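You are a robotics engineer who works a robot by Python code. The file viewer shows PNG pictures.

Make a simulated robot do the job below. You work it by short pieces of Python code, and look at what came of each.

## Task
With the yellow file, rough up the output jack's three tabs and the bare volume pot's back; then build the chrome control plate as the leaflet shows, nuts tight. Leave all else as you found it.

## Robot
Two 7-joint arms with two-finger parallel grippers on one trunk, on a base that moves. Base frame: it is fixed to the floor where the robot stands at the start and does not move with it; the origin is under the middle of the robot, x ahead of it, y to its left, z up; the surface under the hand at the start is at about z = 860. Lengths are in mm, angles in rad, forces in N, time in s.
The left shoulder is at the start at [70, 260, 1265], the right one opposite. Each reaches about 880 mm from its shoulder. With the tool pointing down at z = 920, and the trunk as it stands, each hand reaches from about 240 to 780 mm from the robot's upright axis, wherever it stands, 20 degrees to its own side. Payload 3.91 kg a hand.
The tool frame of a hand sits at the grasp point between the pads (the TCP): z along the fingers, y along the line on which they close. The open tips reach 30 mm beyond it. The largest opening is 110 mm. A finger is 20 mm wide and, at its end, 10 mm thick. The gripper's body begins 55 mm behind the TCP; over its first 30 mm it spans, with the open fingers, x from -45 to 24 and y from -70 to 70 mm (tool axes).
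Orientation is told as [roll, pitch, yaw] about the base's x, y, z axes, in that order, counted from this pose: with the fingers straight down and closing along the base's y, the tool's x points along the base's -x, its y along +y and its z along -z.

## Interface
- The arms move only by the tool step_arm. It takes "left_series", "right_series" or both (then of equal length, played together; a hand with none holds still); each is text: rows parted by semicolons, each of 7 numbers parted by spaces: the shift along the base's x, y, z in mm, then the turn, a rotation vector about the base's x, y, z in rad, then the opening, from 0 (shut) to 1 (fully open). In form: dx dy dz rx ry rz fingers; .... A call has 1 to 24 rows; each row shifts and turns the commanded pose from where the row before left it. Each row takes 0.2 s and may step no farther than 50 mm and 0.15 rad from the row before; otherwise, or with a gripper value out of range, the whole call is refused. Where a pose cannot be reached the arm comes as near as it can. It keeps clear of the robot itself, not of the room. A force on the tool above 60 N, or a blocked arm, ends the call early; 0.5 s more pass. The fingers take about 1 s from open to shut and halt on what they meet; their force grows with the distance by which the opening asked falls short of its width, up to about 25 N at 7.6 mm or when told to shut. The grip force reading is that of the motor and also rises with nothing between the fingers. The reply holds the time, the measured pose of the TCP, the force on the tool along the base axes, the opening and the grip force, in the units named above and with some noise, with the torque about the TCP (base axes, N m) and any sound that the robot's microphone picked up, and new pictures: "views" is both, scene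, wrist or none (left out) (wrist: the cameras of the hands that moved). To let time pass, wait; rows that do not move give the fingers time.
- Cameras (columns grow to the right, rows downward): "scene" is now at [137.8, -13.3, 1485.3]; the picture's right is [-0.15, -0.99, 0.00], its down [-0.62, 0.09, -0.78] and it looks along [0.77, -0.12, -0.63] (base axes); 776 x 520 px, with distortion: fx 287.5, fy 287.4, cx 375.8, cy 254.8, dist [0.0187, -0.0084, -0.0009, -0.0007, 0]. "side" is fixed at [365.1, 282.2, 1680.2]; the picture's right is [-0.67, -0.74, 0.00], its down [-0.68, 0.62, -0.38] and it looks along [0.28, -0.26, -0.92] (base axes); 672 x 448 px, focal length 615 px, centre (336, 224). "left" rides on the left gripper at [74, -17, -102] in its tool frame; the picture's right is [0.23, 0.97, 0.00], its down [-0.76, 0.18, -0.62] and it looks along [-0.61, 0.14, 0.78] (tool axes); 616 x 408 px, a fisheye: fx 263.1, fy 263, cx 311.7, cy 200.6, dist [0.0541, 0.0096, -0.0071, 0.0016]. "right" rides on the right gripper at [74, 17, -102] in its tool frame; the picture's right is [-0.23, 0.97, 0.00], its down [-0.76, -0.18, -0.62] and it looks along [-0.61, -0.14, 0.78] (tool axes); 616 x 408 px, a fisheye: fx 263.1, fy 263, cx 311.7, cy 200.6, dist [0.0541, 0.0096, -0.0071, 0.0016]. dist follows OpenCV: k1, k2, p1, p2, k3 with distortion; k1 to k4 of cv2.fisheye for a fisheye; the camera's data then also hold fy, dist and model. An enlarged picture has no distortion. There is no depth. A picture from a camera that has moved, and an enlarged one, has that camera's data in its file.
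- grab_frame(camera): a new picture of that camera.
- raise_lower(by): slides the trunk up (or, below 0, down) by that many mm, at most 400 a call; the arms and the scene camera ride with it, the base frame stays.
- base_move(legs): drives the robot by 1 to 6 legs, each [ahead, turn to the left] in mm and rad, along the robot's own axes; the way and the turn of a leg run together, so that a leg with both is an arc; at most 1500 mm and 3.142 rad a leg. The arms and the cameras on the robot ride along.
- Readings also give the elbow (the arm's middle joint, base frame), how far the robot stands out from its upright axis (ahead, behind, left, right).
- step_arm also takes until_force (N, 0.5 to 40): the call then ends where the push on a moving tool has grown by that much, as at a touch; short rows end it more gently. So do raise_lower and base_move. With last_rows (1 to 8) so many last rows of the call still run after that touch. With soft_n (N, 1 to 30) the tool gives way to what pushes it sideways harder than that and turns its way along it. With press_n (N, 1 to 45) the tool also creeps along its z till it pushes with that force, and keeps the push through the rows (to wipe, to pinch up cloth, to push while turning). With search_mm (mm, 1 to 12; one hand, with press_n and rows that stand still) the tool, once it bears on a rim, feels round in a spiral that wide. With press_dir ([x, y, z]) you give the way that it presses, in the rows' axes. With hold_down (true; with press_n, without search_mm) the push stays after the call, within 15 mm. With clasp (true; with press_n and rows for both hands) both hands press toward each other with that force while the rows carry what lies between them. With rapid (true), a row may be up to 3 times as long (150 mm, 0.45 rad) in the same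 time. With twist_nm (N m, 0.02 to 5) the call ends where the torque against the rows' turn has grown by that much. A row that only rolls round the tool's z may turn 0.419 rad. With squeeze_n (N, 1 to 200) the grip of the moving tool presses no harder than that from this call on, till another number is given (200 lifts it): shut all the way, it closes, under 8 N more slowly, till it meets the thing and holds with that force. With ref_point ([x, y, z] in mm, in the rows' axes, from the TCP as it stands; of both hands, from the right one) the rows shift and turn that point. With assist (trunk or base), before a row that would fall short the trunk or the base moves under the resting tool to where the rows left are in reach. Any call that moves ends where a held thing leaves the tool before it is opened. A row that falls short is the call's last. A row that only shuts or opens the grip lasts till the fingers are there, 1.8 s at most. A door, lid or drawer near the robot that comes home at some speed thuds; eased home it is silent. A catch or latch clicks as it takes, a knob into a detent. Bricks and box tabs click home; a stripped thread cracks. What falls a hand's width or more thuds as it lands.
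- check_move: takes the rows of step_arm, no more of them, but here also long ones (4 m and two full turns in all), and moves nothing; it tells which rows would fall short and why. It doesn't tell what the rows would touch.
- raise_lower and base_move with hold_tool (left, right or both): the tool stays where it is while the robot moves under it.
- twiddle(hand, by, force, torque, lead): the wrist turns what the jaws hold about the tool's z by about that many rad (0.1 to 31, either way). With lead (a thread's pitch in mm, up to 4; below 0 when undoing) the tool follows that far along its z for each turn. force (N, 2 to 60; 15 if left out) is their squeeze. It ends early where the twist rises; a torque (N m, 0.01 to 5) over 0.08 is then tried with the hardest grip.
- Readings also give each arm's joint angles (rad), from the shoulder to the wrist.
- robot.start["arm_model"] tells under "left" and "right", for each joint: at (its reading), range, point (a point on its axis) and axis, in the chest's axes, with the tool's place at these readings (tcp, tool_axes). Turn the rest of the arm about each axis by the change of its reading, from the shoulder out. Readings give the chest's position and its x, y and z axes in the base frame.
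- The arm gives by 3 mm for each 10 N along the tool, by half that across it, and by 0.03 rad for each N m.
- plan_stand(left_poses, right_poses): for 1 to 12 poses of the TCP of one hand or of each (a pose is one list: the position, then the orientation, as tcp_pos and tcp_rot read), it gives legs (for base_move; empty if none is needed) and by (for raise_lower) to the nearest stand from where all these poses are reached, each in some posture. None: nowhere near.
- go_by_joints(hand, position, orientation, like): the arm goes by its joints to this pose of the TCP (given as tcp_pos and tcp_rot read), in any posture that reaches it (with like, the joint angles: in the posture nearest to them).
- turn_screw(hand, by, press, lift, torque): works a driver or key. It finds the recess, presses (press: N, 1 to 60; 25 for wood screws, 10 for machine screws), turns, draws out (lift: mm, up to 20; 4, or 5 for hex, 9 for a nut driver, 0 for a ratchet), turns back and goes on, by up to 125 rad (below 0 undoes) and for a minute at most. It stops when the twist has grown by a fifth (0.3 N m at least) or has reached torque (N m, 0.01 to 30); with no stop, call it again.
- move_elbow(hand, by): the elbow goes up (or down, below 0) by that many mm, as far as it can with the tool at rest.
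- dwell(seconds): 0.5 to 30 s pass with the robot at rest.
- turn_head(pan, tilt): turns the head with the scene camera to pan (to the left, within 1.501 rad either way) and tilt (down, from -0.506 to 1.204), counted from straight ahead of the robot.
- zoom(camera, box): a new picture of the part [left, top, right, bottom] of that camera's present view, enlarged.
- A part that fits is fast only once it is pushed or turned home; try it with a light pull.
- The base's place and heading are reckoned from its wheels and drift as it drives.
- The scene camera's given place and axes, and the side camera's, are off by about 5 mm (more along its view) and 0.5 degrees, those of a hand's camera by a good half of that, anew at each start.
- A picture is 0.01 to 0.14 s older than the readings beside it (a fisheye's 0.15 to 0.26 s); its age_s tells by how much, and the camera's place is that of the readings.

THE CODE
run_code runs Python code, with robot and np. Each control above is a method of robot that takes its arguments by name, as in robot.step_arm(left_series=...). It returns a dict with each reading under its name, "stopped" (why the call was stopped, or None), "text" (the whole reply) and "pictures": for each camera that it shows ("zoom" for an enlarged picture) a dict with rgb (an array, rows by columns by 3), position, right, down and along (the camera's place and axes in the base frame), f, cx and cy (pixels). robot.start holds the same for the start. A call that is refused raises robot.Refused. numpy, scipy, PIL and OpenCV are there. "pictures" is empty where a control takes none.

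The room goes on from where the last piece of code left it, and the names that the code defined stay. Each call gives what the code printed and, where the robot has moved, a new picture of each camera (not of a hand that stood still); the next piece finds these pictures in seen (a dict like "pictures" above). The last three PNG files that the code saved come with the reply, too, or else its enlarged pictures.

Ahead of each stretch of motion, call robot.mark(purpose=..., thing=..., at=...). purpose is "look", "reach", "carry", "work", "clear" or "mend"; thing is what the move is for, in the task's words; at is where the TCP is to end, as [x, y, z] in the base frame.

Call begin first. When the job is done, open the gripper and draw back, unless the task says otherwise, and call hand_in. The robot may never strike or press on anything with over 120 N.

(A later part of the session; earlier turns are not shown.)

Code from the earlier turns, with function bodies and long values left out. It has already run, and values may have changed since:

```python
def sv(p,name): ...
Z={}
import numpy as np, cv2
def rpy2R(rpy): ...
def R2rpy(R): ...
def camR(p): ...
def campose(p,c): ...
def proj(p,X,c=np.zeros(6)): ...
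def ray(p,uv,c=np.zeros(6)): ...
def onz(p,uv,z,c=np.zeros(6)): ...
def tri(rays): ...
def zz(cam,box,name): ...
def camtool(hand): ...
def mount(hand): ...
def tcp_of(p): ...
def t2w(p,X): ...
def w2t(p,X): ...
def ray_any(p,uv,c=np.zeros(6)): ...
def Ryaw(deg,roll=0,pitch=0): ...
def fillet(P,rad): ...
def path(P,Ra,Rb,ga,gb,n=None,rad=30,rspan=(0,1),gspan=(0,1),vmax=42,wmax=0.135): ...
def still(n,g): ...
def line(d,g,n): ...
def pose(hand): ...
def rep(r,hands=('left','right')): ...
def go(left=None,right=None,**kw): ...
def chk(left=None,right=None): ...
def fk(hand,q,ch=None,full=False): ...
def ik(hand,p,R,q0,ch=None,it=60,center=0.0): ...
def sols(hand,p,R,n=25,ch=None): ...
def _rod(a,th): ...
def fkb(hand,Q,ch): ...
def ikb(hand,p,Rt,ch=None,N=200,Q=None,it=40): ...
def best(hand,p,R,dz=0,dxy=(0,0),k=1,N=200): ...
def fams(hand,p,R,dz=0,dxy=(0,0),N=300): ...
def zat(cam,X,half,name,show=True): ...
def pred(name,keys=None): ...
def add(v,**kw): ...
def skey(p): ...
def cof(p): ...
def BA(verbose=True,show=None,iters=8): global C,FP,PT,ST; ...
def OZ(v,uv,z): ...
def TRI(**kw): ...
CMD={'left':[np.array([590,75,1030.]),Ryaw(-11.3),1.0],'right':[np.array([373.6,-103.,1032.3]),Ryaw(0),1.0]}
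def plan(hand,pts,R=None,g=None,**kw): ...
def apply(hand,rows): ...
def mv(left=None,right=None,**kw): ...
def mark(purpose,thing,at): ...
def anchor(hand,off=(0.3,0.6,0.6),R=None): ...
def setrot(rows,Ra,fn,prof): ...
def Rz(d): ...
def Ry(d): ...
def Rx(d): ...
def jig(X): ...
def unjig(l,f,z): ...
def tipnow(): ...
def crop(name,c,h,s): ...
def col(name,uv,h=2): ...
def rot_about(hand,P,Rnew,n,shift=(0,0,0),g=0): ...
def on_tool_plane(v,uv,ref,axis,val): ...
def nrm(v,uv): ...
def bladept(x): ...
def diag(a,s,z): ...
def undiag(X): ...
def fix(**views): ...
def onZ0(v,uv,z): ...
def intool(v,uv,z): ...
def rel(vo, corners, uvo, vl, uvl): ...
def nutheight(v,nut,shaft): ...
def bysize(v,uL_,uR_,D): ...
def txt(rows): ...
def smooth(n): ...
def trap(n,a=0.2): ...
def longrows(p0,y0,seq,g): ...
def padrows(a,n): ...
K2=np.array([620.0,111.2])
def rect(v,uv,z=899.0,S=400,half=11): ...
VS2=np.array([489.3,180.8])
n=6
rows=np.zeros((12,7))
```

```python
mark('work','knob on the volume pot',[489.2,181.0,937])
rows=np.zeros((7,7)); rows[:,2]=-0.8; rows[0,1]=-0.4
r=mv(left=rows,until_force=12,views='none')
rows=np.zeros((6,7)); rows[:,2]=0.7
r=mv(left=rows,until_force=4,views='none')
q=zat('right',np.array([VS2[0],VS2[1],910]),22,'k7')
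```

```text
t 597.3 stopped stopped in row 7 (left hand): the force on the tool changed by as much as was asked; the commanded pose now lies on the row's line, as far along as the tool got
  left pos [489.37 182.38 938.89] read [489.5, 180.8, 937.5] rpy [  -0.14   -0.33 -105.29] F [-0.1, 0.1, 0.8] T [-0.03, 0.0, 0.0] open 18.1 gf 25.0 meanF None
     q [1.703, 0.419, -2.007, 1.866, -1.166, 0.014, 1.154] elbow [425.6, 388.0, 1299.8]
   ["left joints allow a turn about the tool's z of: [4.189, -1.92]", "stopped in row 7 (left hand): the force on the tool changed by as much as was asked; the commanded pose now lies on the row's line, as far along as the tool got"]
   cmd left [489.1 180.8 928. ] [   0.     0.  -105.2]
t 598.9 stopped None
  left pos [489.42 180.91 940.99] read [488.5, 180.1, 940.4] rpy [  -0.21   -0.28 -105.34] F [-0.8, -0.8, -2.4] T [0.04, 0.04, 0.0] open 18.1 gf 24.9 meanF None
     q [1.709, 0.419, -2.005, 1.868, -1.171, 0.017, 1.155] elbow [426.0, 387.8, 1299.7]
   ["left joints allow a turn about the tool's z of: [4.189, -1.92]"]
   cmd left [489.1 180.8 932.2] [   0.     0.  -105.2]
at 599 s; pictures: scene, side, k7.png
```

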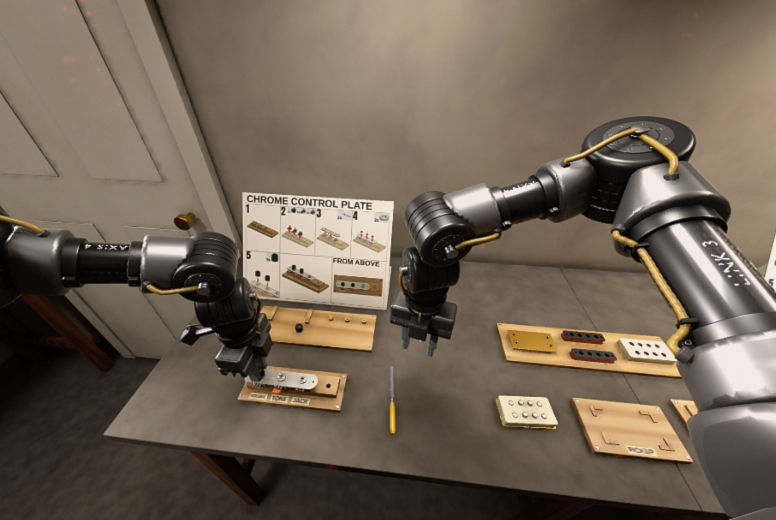

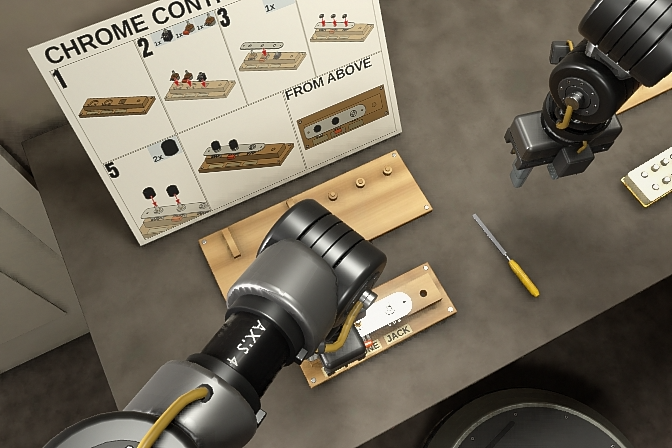

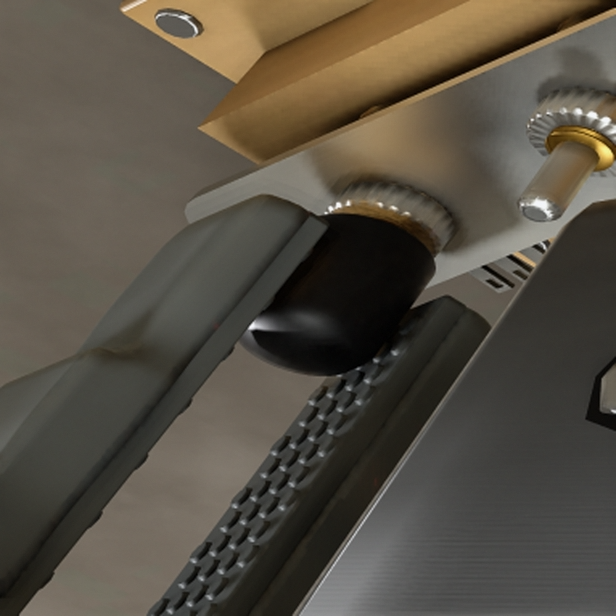

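```python
rows=np.zeros((8,7)); rows[:,2]=-0.7
r=mv(left=rows,until_force=5,views='none')
q=zat('right',np.array([VS2[0],VS2[1],910]),22,'k8')
```

```text
t 601.2 stopped stopped in row 8 (left hand): the force on the tool changed by as much as was asked; the commanded pose now lies on the row's line, as far along as the tool got
  left pos [488.1  181.39 938.53] read [490.3, 180.5, 938.3] rpy [   0.03   -0.4  -105.39] F [-0.4, -1.4, 0.6] T [-0.01, 0.0, 0.03] open 18.1 gf 25.4 meanF None
     q [1.702, 0.422, -2.004, 1.868, -1.166, 0.009, 1.154] elbow [428.6, 389.4, 1296.6]
   ["left joints allow a turn about the tool's z of: [4.189, -1.92]", "stopped in row 8 (left hand): the force on the tool changed by as much as was asked; the commanded pose now lies on the row's line, as far along as the tool got"]
   cmd left [489.1 180.8 926.6] [   0.     0.  -105.2]
at 601 s; pictures: scene, side, k8.png
```

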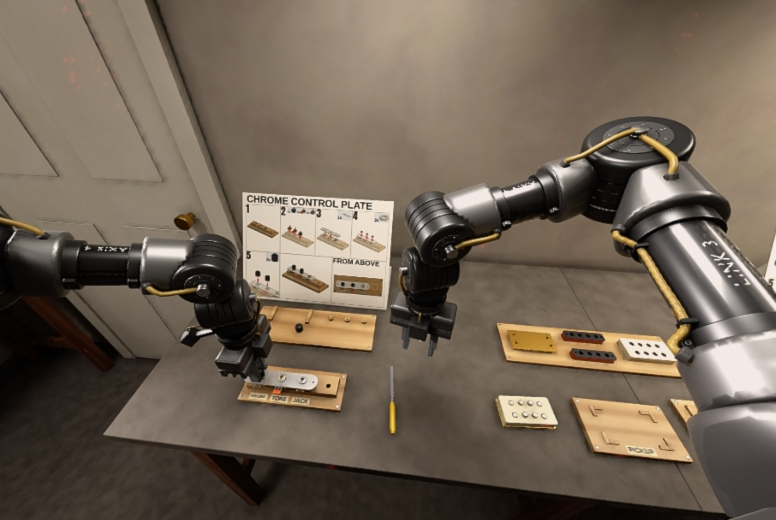

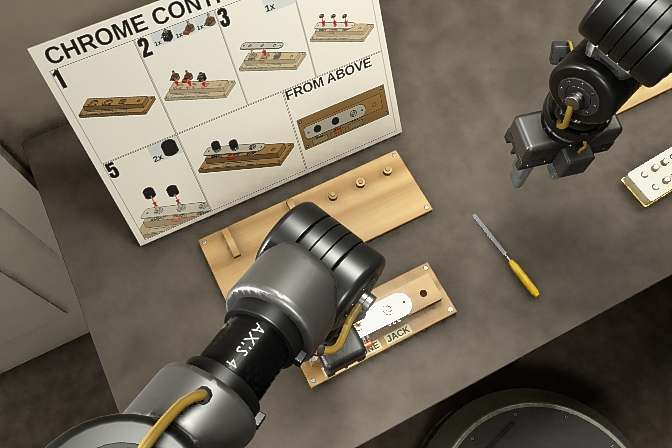

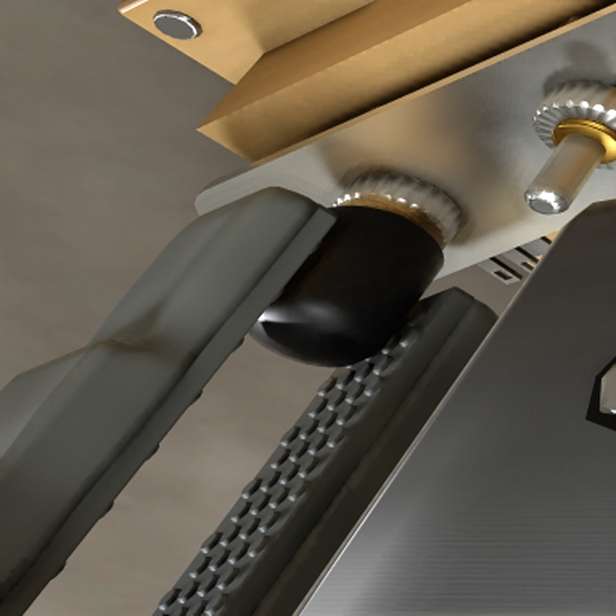

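```python
for uv in ((432,78),(481,55),(425,65),(479,37)):
    for z in (879.5,):
        X=onZ0('e4',uv,z); print(uv,X,X[:2]-K2)
q=zat('side',np.array([625,110,880]),30,'k9')
q=zat('scene',np.array([625,110,880]),30,'l1')
```

```text
(432, 78) [634.52 100.04 879.5 ] [ 14.52 -11.16]
(481, 55) [632.18  91.11 879.5 ] [ 12.18 -20.09]
(425, 65) [637.11  99.38 879.5 ] [ 17.11 -11.82]
(479, 37) [634.9  89.2 879.5] [ 14.9 -22. ]
at 601 s; pictures: k9.png, l1.png
```

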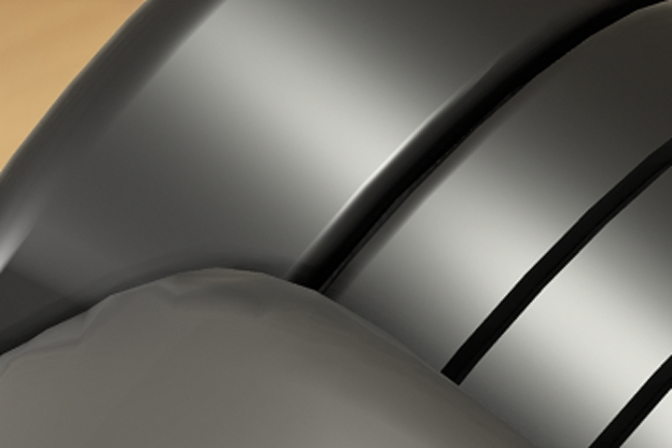

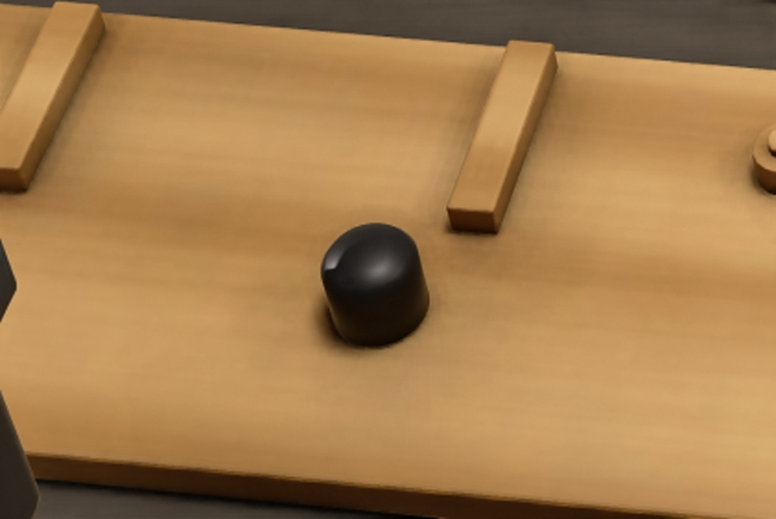

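```python
print(onZ0('l1',(371,266),886))
CMD['left']=[np.array([489.2,181.0,938.2]),Ryaw(-105.2),0.0]
mark('clear','knob on the volume pot',[489.2,181.0,966])
r=mv(left=still(1,30/110),views='none')
rows=plan('left',[[489.2,181.0,974],[K2[0]-22,K2[1]+11,962],[K2[0],K2[1],930]],R=Ryaw(-65),g=30/110,n=14,rad=14)
rows=np.vstack([rows,still(3,30/110)])
print(np.round(np.cumsum(rows[:6,:3],0),1))
c=robot.check_move(left_series=txt(rows))['text']; print(c)
if 'every row' in c:
    mark('reach','knob for the tone pot',[K2[0],K2[1],905.3])
    r=mv(left=rows,views='none')
    q=zat('left',np.array([K2[0],K2[1],885]),50,'l2')
    q=zat('scene',unjig(46.3,-1.2,905),42,'l3')
```

```text
[617.92 110.66 886.  ]
t 601.8 stopped None
  left pos [488.99 181.85 937.78] read [488.2, 182.2, 937.0] rpy [   0.02   -0.37 -105.32] F [0.8, 0.2, -0.5] T [-0.01, 0.0, -0.01] open 30.2 gf 0.0 meanF [-0.03, -0.66, 0.03]
     q [1.702, 0.426, -2.004, 1.871, -1.168, 0.007, 1.154] elbow [424.6, 392.6, 1295.3]
   ["left joints allow a turn about the tool's z of: [4.189, -1.92]"]
   cmd left [489.2 181.  938.2] [   0.     0.  -105.2]
[[  0.    0.    5.8]
 [  0.    0.   15. ]
 [  0.6  -0.3  27.1]
 [ 10.6  -5.7  34.6]
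 [ 25.4 -13.7  33. ]
 [ 41.5 -22.4  31.2]]
every row is in reach
t 605.3 stopped None
  left pos [620.26 111.54 930.57] read [619.7, 110.6, 928.5] rpy [ -0.04  -0.22 -65.09] F [0.3, -0.2, -0.6] T [0.01, 0.02, -0.05] open 30.2 gf 0.0 meanF [0.23, 0.2, 0.13]
     q [1.606, 0.089, -1.965, 1.07, -1.232, 0.218, 1.447] elbow [449.7, 266.2, 1261.4]
   ["left joints allow a turn about the tool's z of: [4.712, -1.571]"]
   cmd left [620.  111.2 930. ] [  0.   0. -65.]
at 605 s; pictures: scene, left, side, l2.png, l3.png
```

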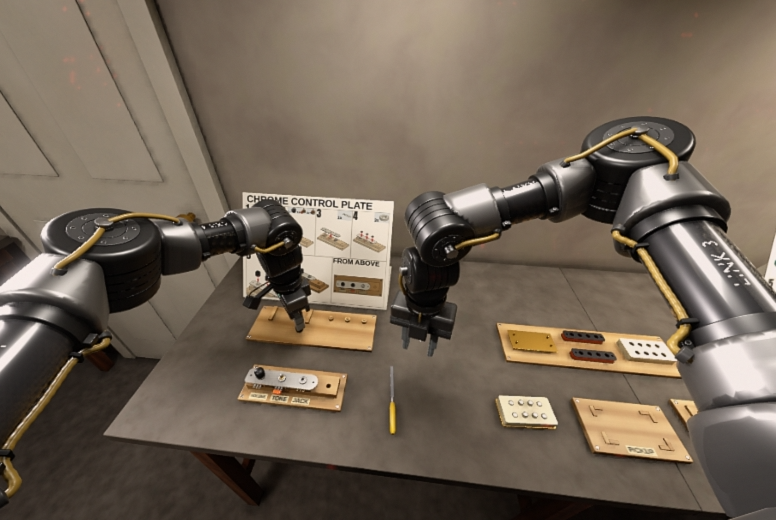

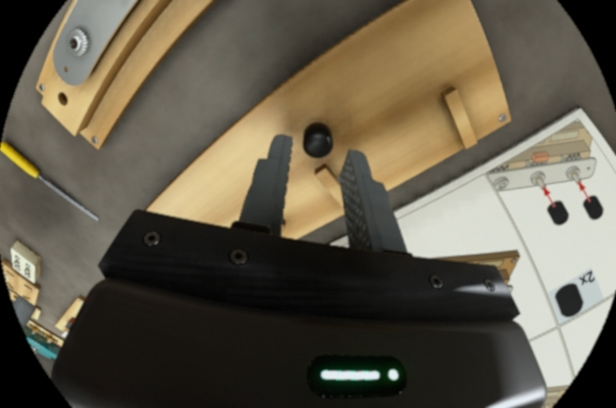

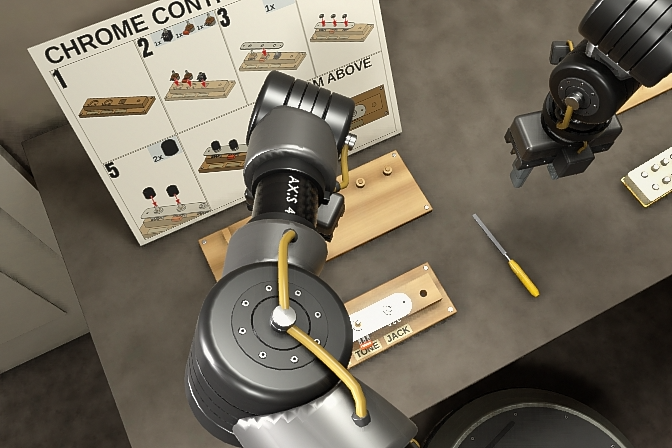

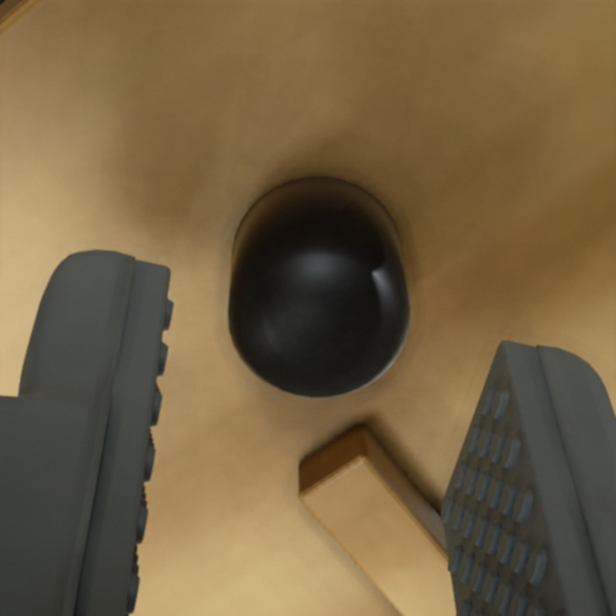

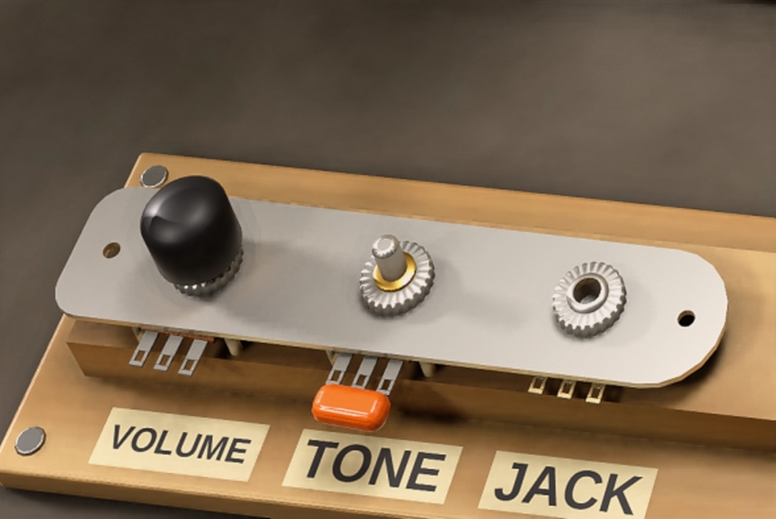

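```python
a=onZ0('l2',(320,177),870); b=onZ0('l2',(318,397),884); cK=(a+b)/2; print(cK,w2t(Z['l2'],cK))
print('rib',w2t(Z['l2'],onZ0('l2',(366,457),876)),w2t(Z['l2'],onZ0('l2',(445,555),876)))
p=tcp_of(Z['l2'])[0]; d=np.r_[cK[:2]-p[:2],-24.4]; print(d)
n=7
rows=np.zeros((n+2,7)); rows[:,6]=30/110; rows[:n,2]=d[2]*np.diff(smooth(n)); rows[:3,0]=d[0]/3; rows[:3,1]=d[1]/3
rows[n-1,6]=27/110; rows[n:,6]=0
r=mv(left=rows,views='none')
q=zat('left',np.array([K2[0],K2[1],883]),50,'l4')
```

```text
[620.97 112.03 877.  ] [[ 0.34  0.89 53.57]]
rib [[-19.81  11.7   54.64]] [[-31.22  24.94  54.67]]
[  0.71   0.48 -24.4 ]
t 607.7 stopped None
  left pos [621.39 113.11 906.68] read [620.3, 111.6, 905.3] rpy [ -0.14  -0.25 -65.22] F [0.5, 0.2, -0.1] T [-0.01, -0.03, 0.0] open 18.0 gf 24.7 meanF [0.02, -0.39, 0.13]
     q [1.571, 0.073, -2.009, 1.033, -1.183, 0.222, 1.438] elbow [449.5, 258.8, 1249.5]
   ["left joints allow a turn about the tool's z of: [4.712, -1.745]"]
   cmd left [620.71 111.68 905.6 ] [  0.   0. -65.]
at 608 s; pictures: scene, left, side, l4.png
```

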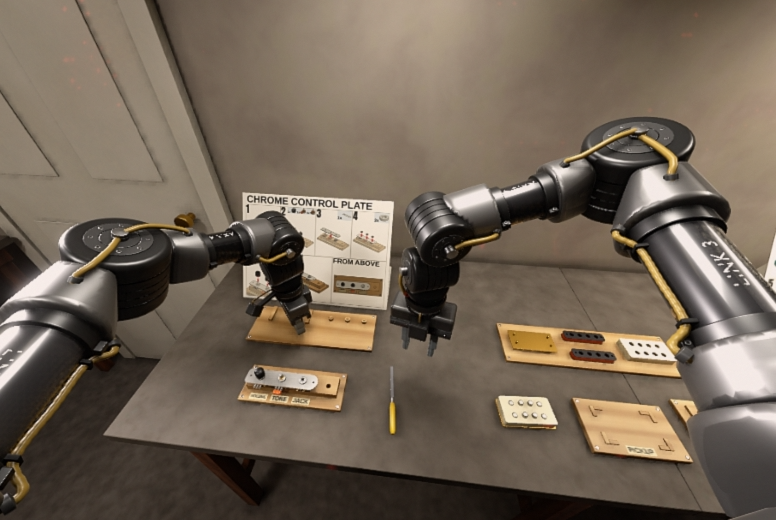

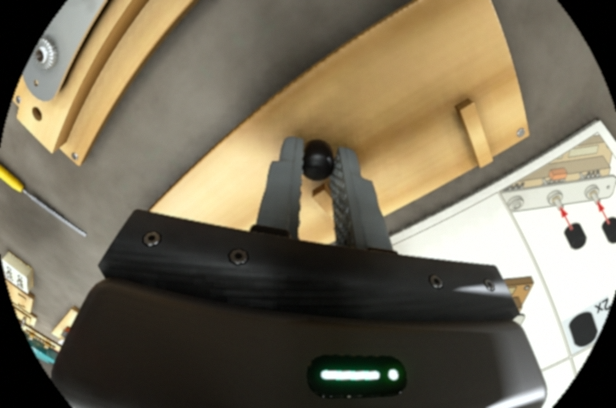

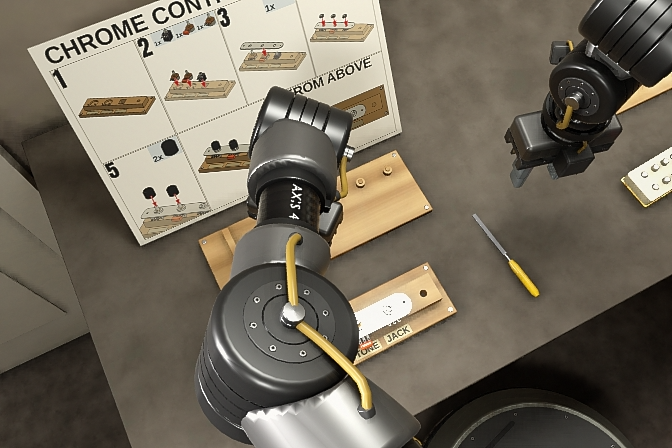

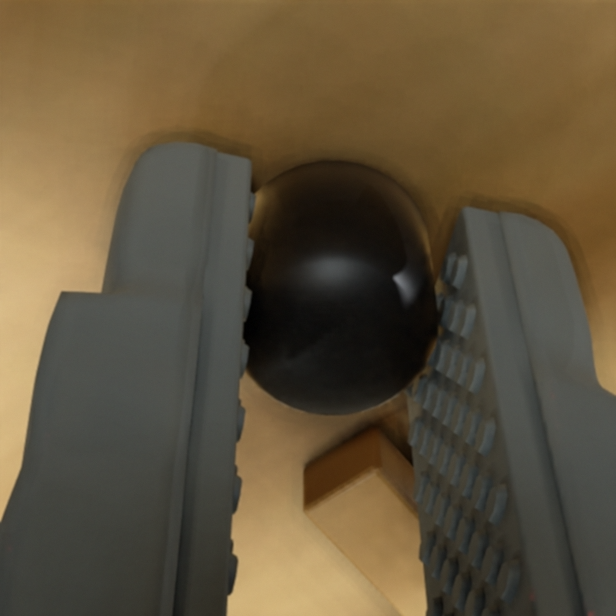

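```python
print('knob2',intool('l4',(336,160),36),intool('l4',(330,414),22))
TS2=onZ0('l3',(386,246),912.6)+np.r_[488.5,180.9,912.6]-onZ0('k2',(189,227),912.6); print(TS2)
p=CMD['left'][0]
rows=plan('left',[[p[0],p[1],955],[TS2[0]+14,TS2[1]-2,970],[TS2[0],TS2[1],965],[TS2[0],TS2[1],952]],g=0.0,n=14,rad=12); rows[:,6]=0
rows=np.vstack([rows,still(3,0.0)])
c=robot.check_move(left_series=txt(rows))['text']; print(c)
if 'every row' in c:
    mark('carry','knob for the tone pot',[TS2[0],TS2[1],938.5])
    r=mv(left=rows,views='none')
    q=zat('left',np.array([TS2[0],TS2[1],912]),45,'l5')
    q=zat('right',np.array([TS2[0],TS2[1],915]),24,'l6')
```

```text
knob2 [ 8.9  -1.78 36.  ] [-9.98  2.14 22.  ]
[476.76 135.99 912.6 ]
every row is in reach
t 611.2 stopped None
  left pos [476.94 136.09 952.76] read [477.3, 134.5, 952.5] rpy [ -0.06  -0.29 -65.12] F [-0.5, -0.1, -0.3] T [0.0, 0.01, 0.04] open 18.0 gf 25.0 meanF [-0.06, 0.01, -0.32]
     q [1.716, 0.321, -1.97, 1.89, -1.187, 0.023, 1.981] elbow [436.9, 350.9, 1303.5]
   ["left joints allow a turn about the tool's z of: [5.061, -1.047]"]
   cmd left [476.76 135.99 952.  ] [  0.   0. -65.]
at 611 s; pictures: scene, left, side, l5.png, l6.png
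```

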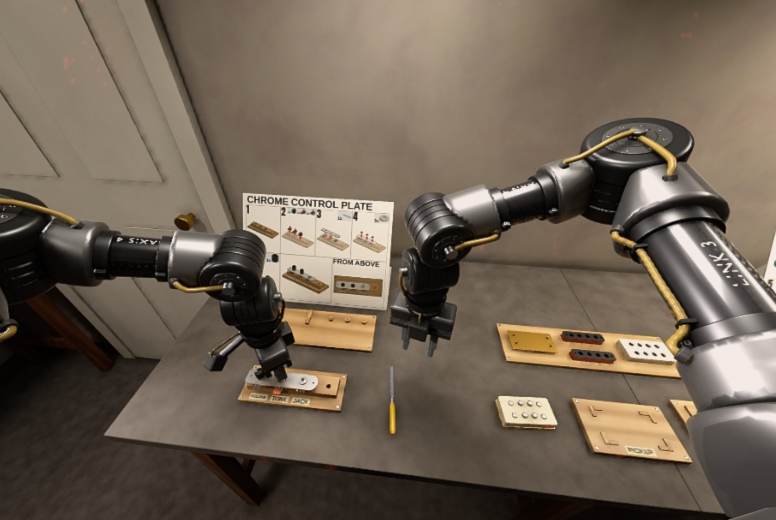

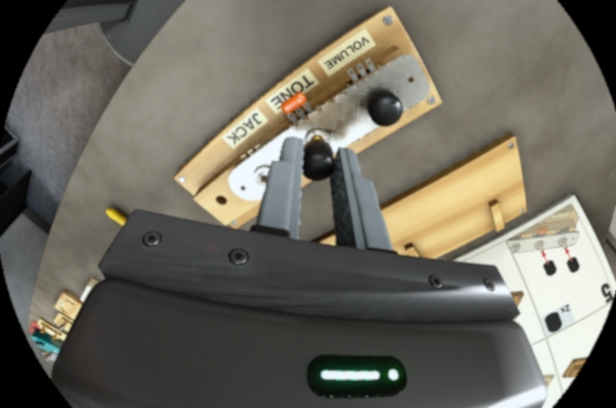

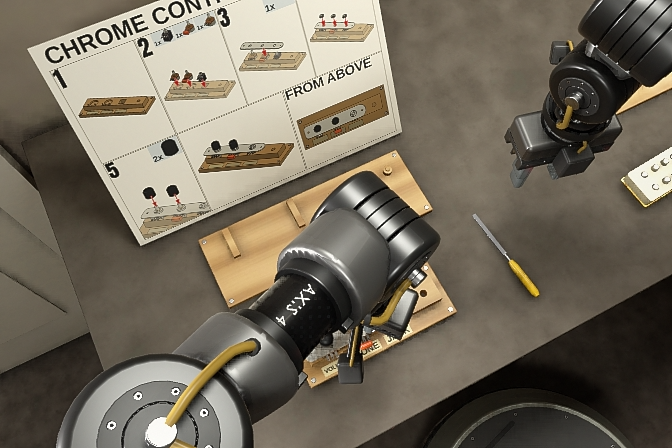

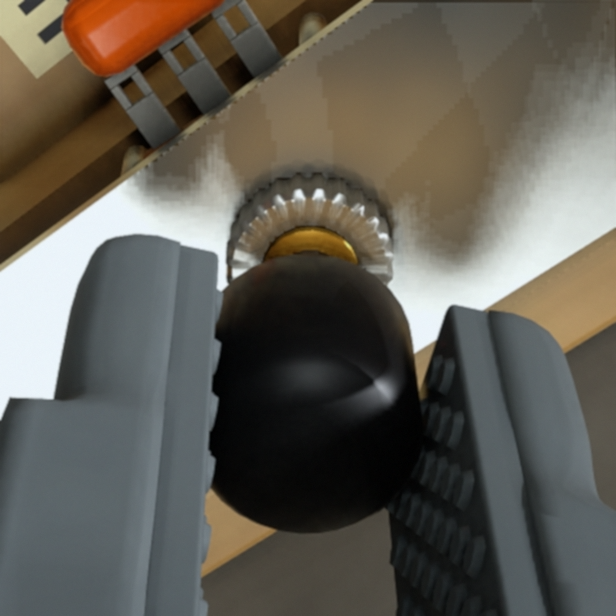

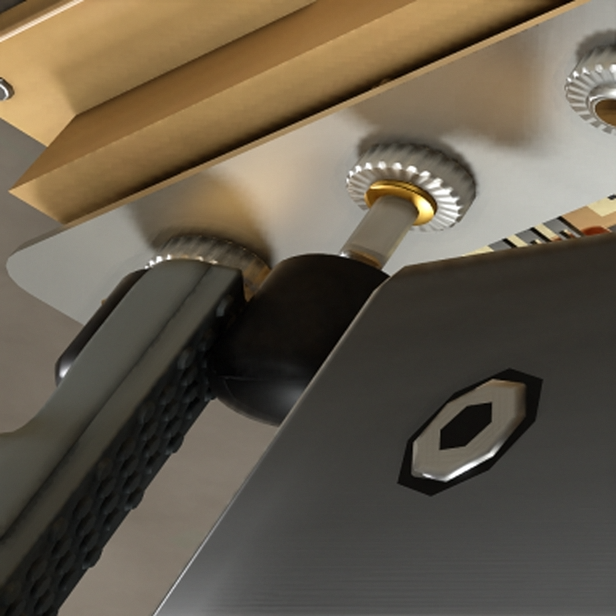

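```python
a=w2t(Z['l5'],onZ0('l5',(312,226),899.5))[0]; b=w2t(Z['l5'],onZ0('l5',(311,174),896))[0]
print(a[:2]-np.array([3.9,-0.95]), b[:2]-np.array([7.45,-1.8]))
k=(intool('l5',(313,253),36)+intool('l5',(310,532),22))/2; print('knob',k)
```

```text
[0.04 0.78] [0.09 0.68]
knob [-0.38  0.46 29.  ]
at 611 s; pictures: none, as the robot has not moved
```

```python
mark('work','knob on the tone pot',[TS2[0],TS2[1],938.5])
rows=np.zeros((16,7)); rows[0,:3]=[0.1,0.3,-1.2]; rows[1:,2]=-1.3
r=mv(left=rows,until_force=10,views='none')
q=zat('right',np.array([TS2[0],TS2[1],910]),24,'l7')
```

```text
t 614.8 stopped stopped in row 15 (left hand): the force on the tool changed by as much as was asked; the commanded pose now lies on the row's line, as far along as the tool got
  left pos [477.24 136.71 939.18] read [476.4, 135.6, 938.1] rpy [  0.01  -0.45 -64.98] F [0.6, 0.3, 1.0] T [-0.01, 0.0, -0.01] open 18.0 gf 25.4 meanF None
     q [1.686, 0.319, -1.979, 1.874, -1.175, -0.007, 1.965] elbow [435.5, 353.2, 1296.3]
   ["left joints allow a turn about the tool's z of: [5.061, -1.047]", 'heard: snap', "stopped in row 15 (left hand): the force on the tool changed by as much as was asked; the commanded pose now lies on the row's line, as far along as the tool got"]
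   cmd left [476.86 136.29 931.3 ] [  0.   0. -65.]
at 615 s; pictures: scene, left, side, l7.png
```

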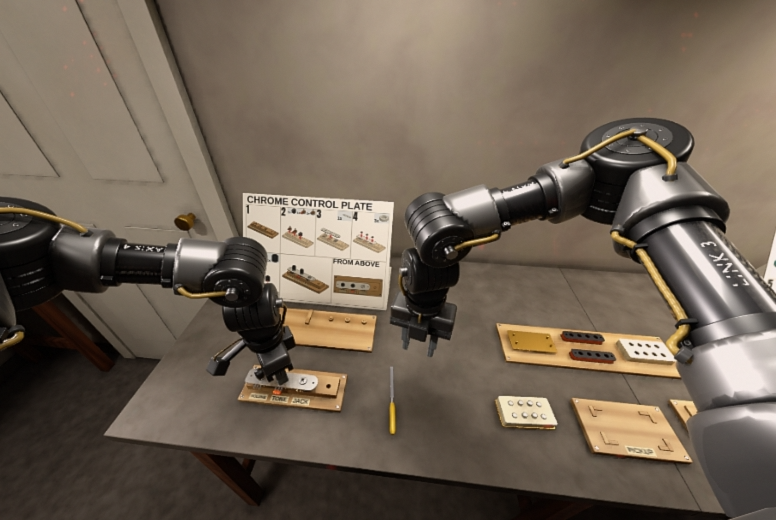

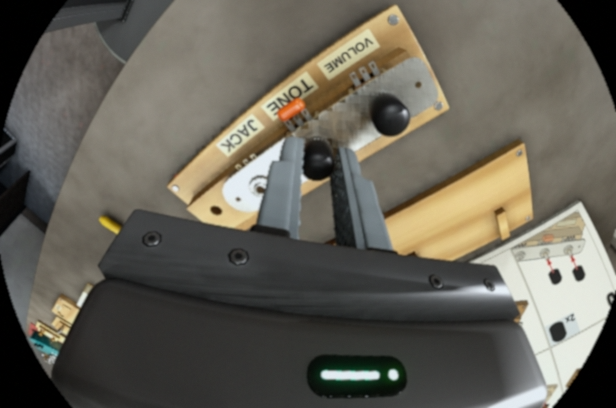

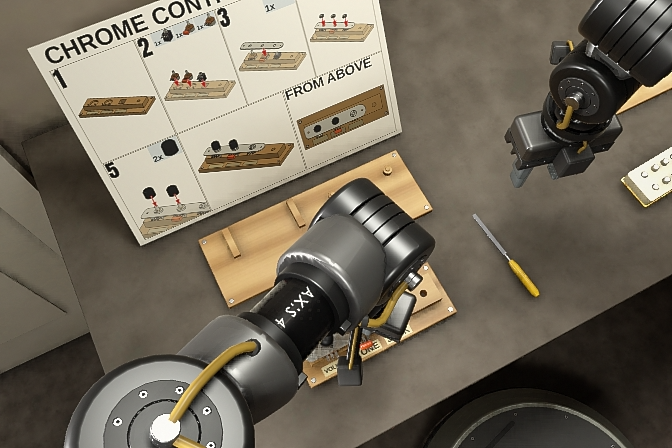

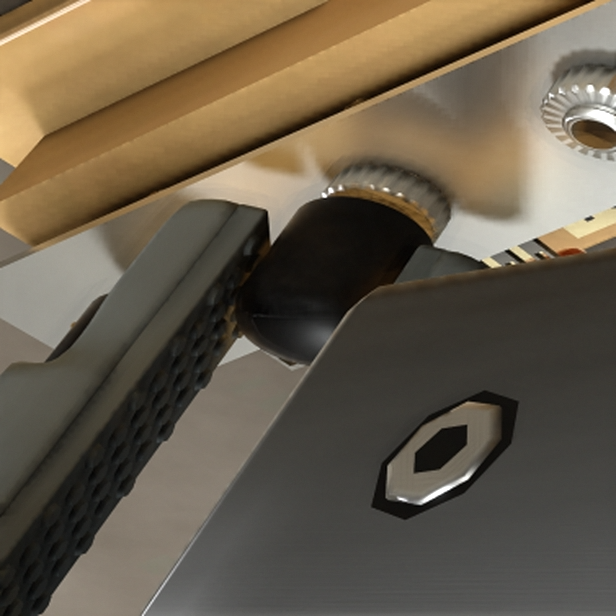

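```python
rows=np.zeros((5,7)); rows[:,2]=0.7
r=mv(left=rows,until_force=4,views='none')
q=zat('right',np.array([TS2[0],TS2[1],910]),24,'l8')
rows=np.zeros((8,7)); rows[:,2]=-0.7
r=mv(left=rows,until_force=4,views='none')
q=zat('right',np.array([TS2[0],TS2[1],910]),24,'l9')
```

```text
t 616.2 stopped None
  left pos [476.4  137.65 940.48] read [475.8, 137.0, 941.1] rpy [  0.04  -0.67 -65.13] F [1.2, -0.8, -2.5] T [-0.06, -0.09, 0.05] open 18.0 gf 25.3 meanF None
     q [1.689, 0.323, -1.976, 1.883, -1.176, -0.009, 1.97] elbow [436.0, 355.1, 1294.8]
   ["left joints allow a turn about the tool's z of: [5.061, -1.047]"]
   cmd left [476.86 136.29 934.8 ] [  0.   0. -65.]
t 618.3 stopped stopped in row 8 (left hand): the force on the tool changed by as much as was asked; the commanded pose now lies on the row's line, as far along as the tool got
  left pos [477.87 137.13 938.67] read [478.0, 135.5, 937.0] rpy [ -0.34  -0.29 -65.06] F [0.0, 0.0, 0.2] T [0.04, 0.0, 0.0] open 18.0 gf 25.5 meanF None
     q [1.684, 0.318, -1.977, 1.868, -1.18, 0.0, 1.962] elbow [439.1, 352.4, 1292.1]
   ["left joints allow a turn about the tool's z of: [5.061, -1.047]", "stopped in row 8 (left hand): the force on the tool changed by as much as was asked; the commanded pose now lies on the row's line, as far along as the tool got"]
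   cmd left [476.86 136.29 929.2 ] [  0.   0. -65.]
at 618 s; pictures: scene, side, l8.png, l9.png
```

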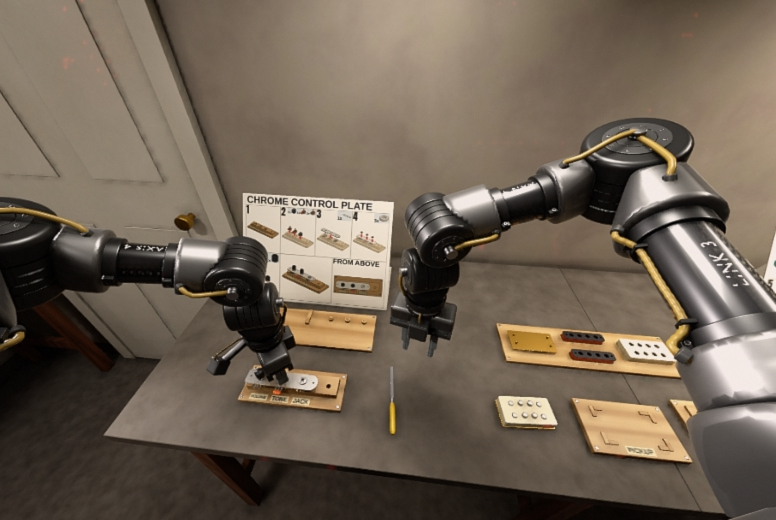

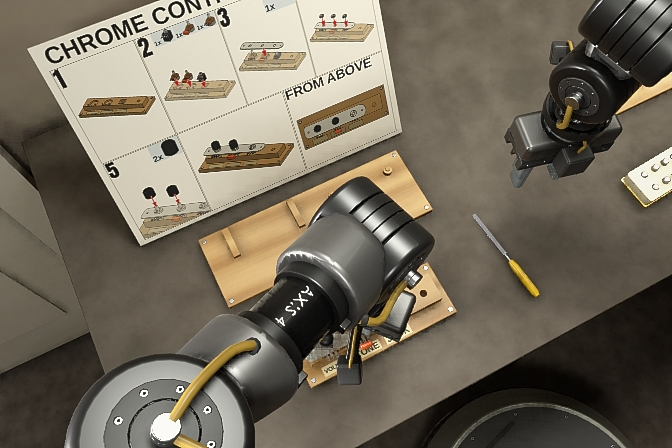

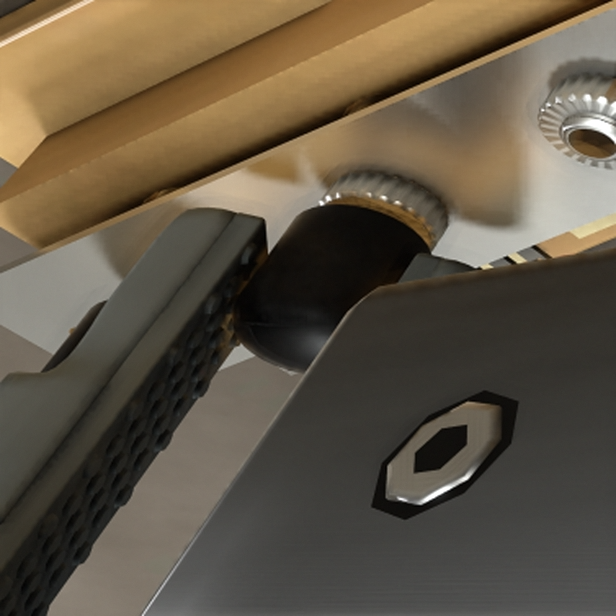

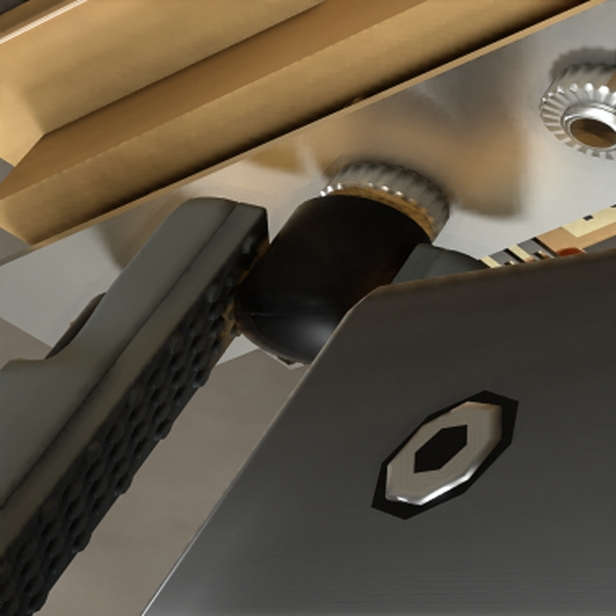

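```python
CMD['left']=[np.array([477.5,136.2,938.0]),Ryaw(-65),0.0]
mark('clear','knob on the tone pot',[440,290,1040])
r=mv(left=still(1,31/110),views='none')
rows=plan('left',[[477.5,136.2,990],[440,290,1040]],g=60/110,n=12,rad=25,gspan=(0.35,1.0))
print(np.round(rows[:5],2))
c=robot.check_move(left_series=txt(rows))['text']; print(c)
if 'every row' in c:
    r=mv(left=rows,views='none')
    q=zat('scene',unjig(40,-1.2,895),62,'m1')
    q=zat('right',unjig(46,-1.2,900),40,'m2')
    q=zat('scene',np.array([715,95,985.]),95,'m3')
```

```text
t 618.8 stopped None
  left pos [475.54 136.42 939.35] read [476.7, 135.9, 938.1] rpy [ -0.32  -0.19 -65.04] F [0.1, -0.1, 0.0] T [0.02, -0.03, 0.0] open 31.3 gf 0.1 meanF [-0.37, -0.01, 0.36]
     q [1.684, 0.318, -1.977, 1.871, -1.18, -0.003, 1.965] elbow [433.5, 352.1, 1291.3]
   ["left joints allow a turn about the tool's z of: [5.061, -1.047]"]
   cmd left [477.5 136.2 938. ] [  0.   0. -65.]
[[ 0.    0.    7.82  0.    0.    0.    0.28]
 [ 0.    0.   12.69  0.    0.    0.    0.28]
 [-0.3   1.22 16.96  0.    0.    0.    0.28]
 [-2.7  11.07 16.66  0.    0.    0.    0.28]
 [-5.07 20.78  8.61  0.    0.    0.    0.31]]
every row is in reach
t 621.7 stopped None
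  left pos [ 438.83  291.47 1040.86] read [439.5, 291.0, 1040.9] rpy [ -0.15  -0.62 -65.15] F [0.6, 1.1, -0.3] T [-0.03, -0.03, 0.0] open 60.4 gf 0.1 meanF None
     q [2.012, 0.75, -2.068, 2.183, -1.225, 0.154, 1.813] elbow [342.4, 500.4, 1378.4]
   ["left joints allow a turn about the tool's z of: [4.712, -1.047]"]
   cmd left [ 440.  290. 1040.] [  0.   0. -65.]
at 622 s; pictures: scene, left, side, m1.png, m2.png, m3.png
```

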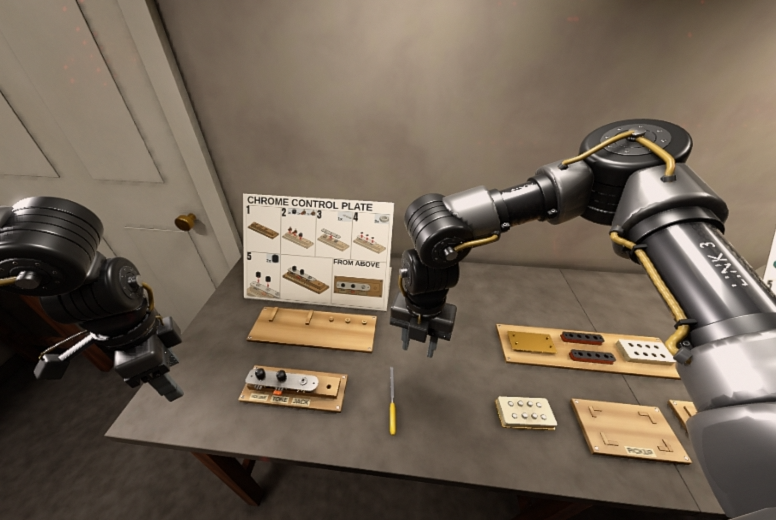

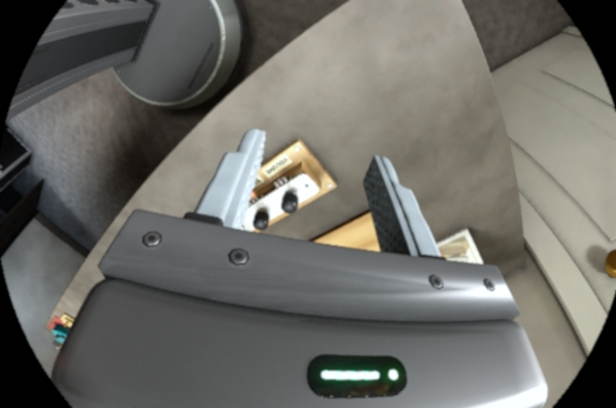

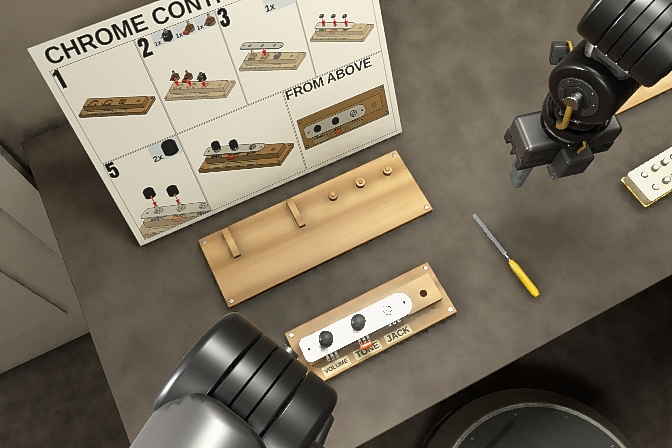

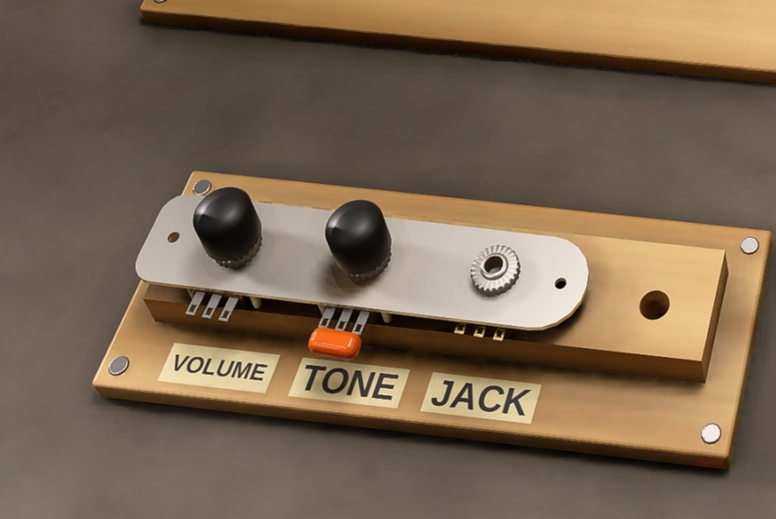

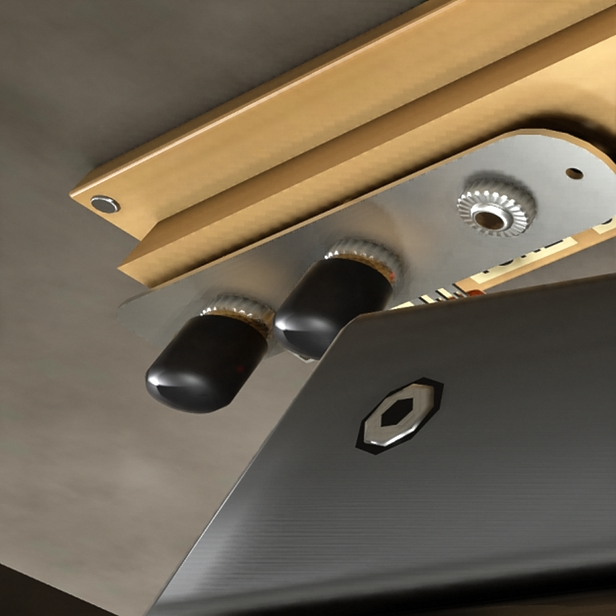

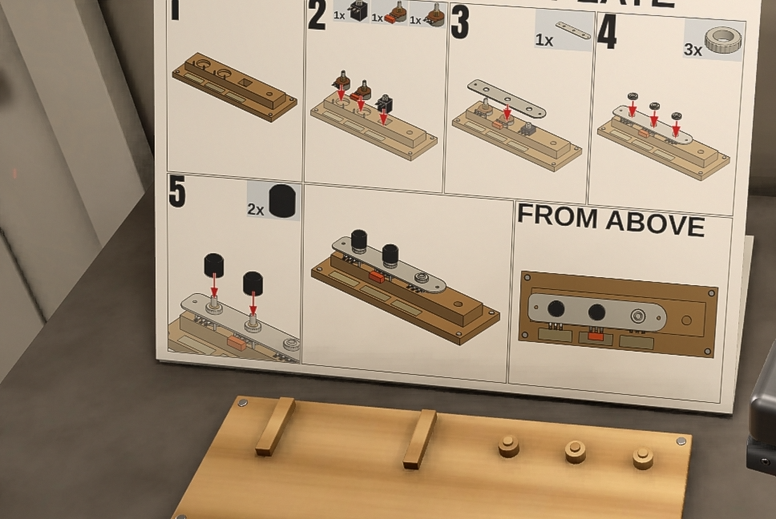

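Request:
hand_in()

```text
Handed in.
```

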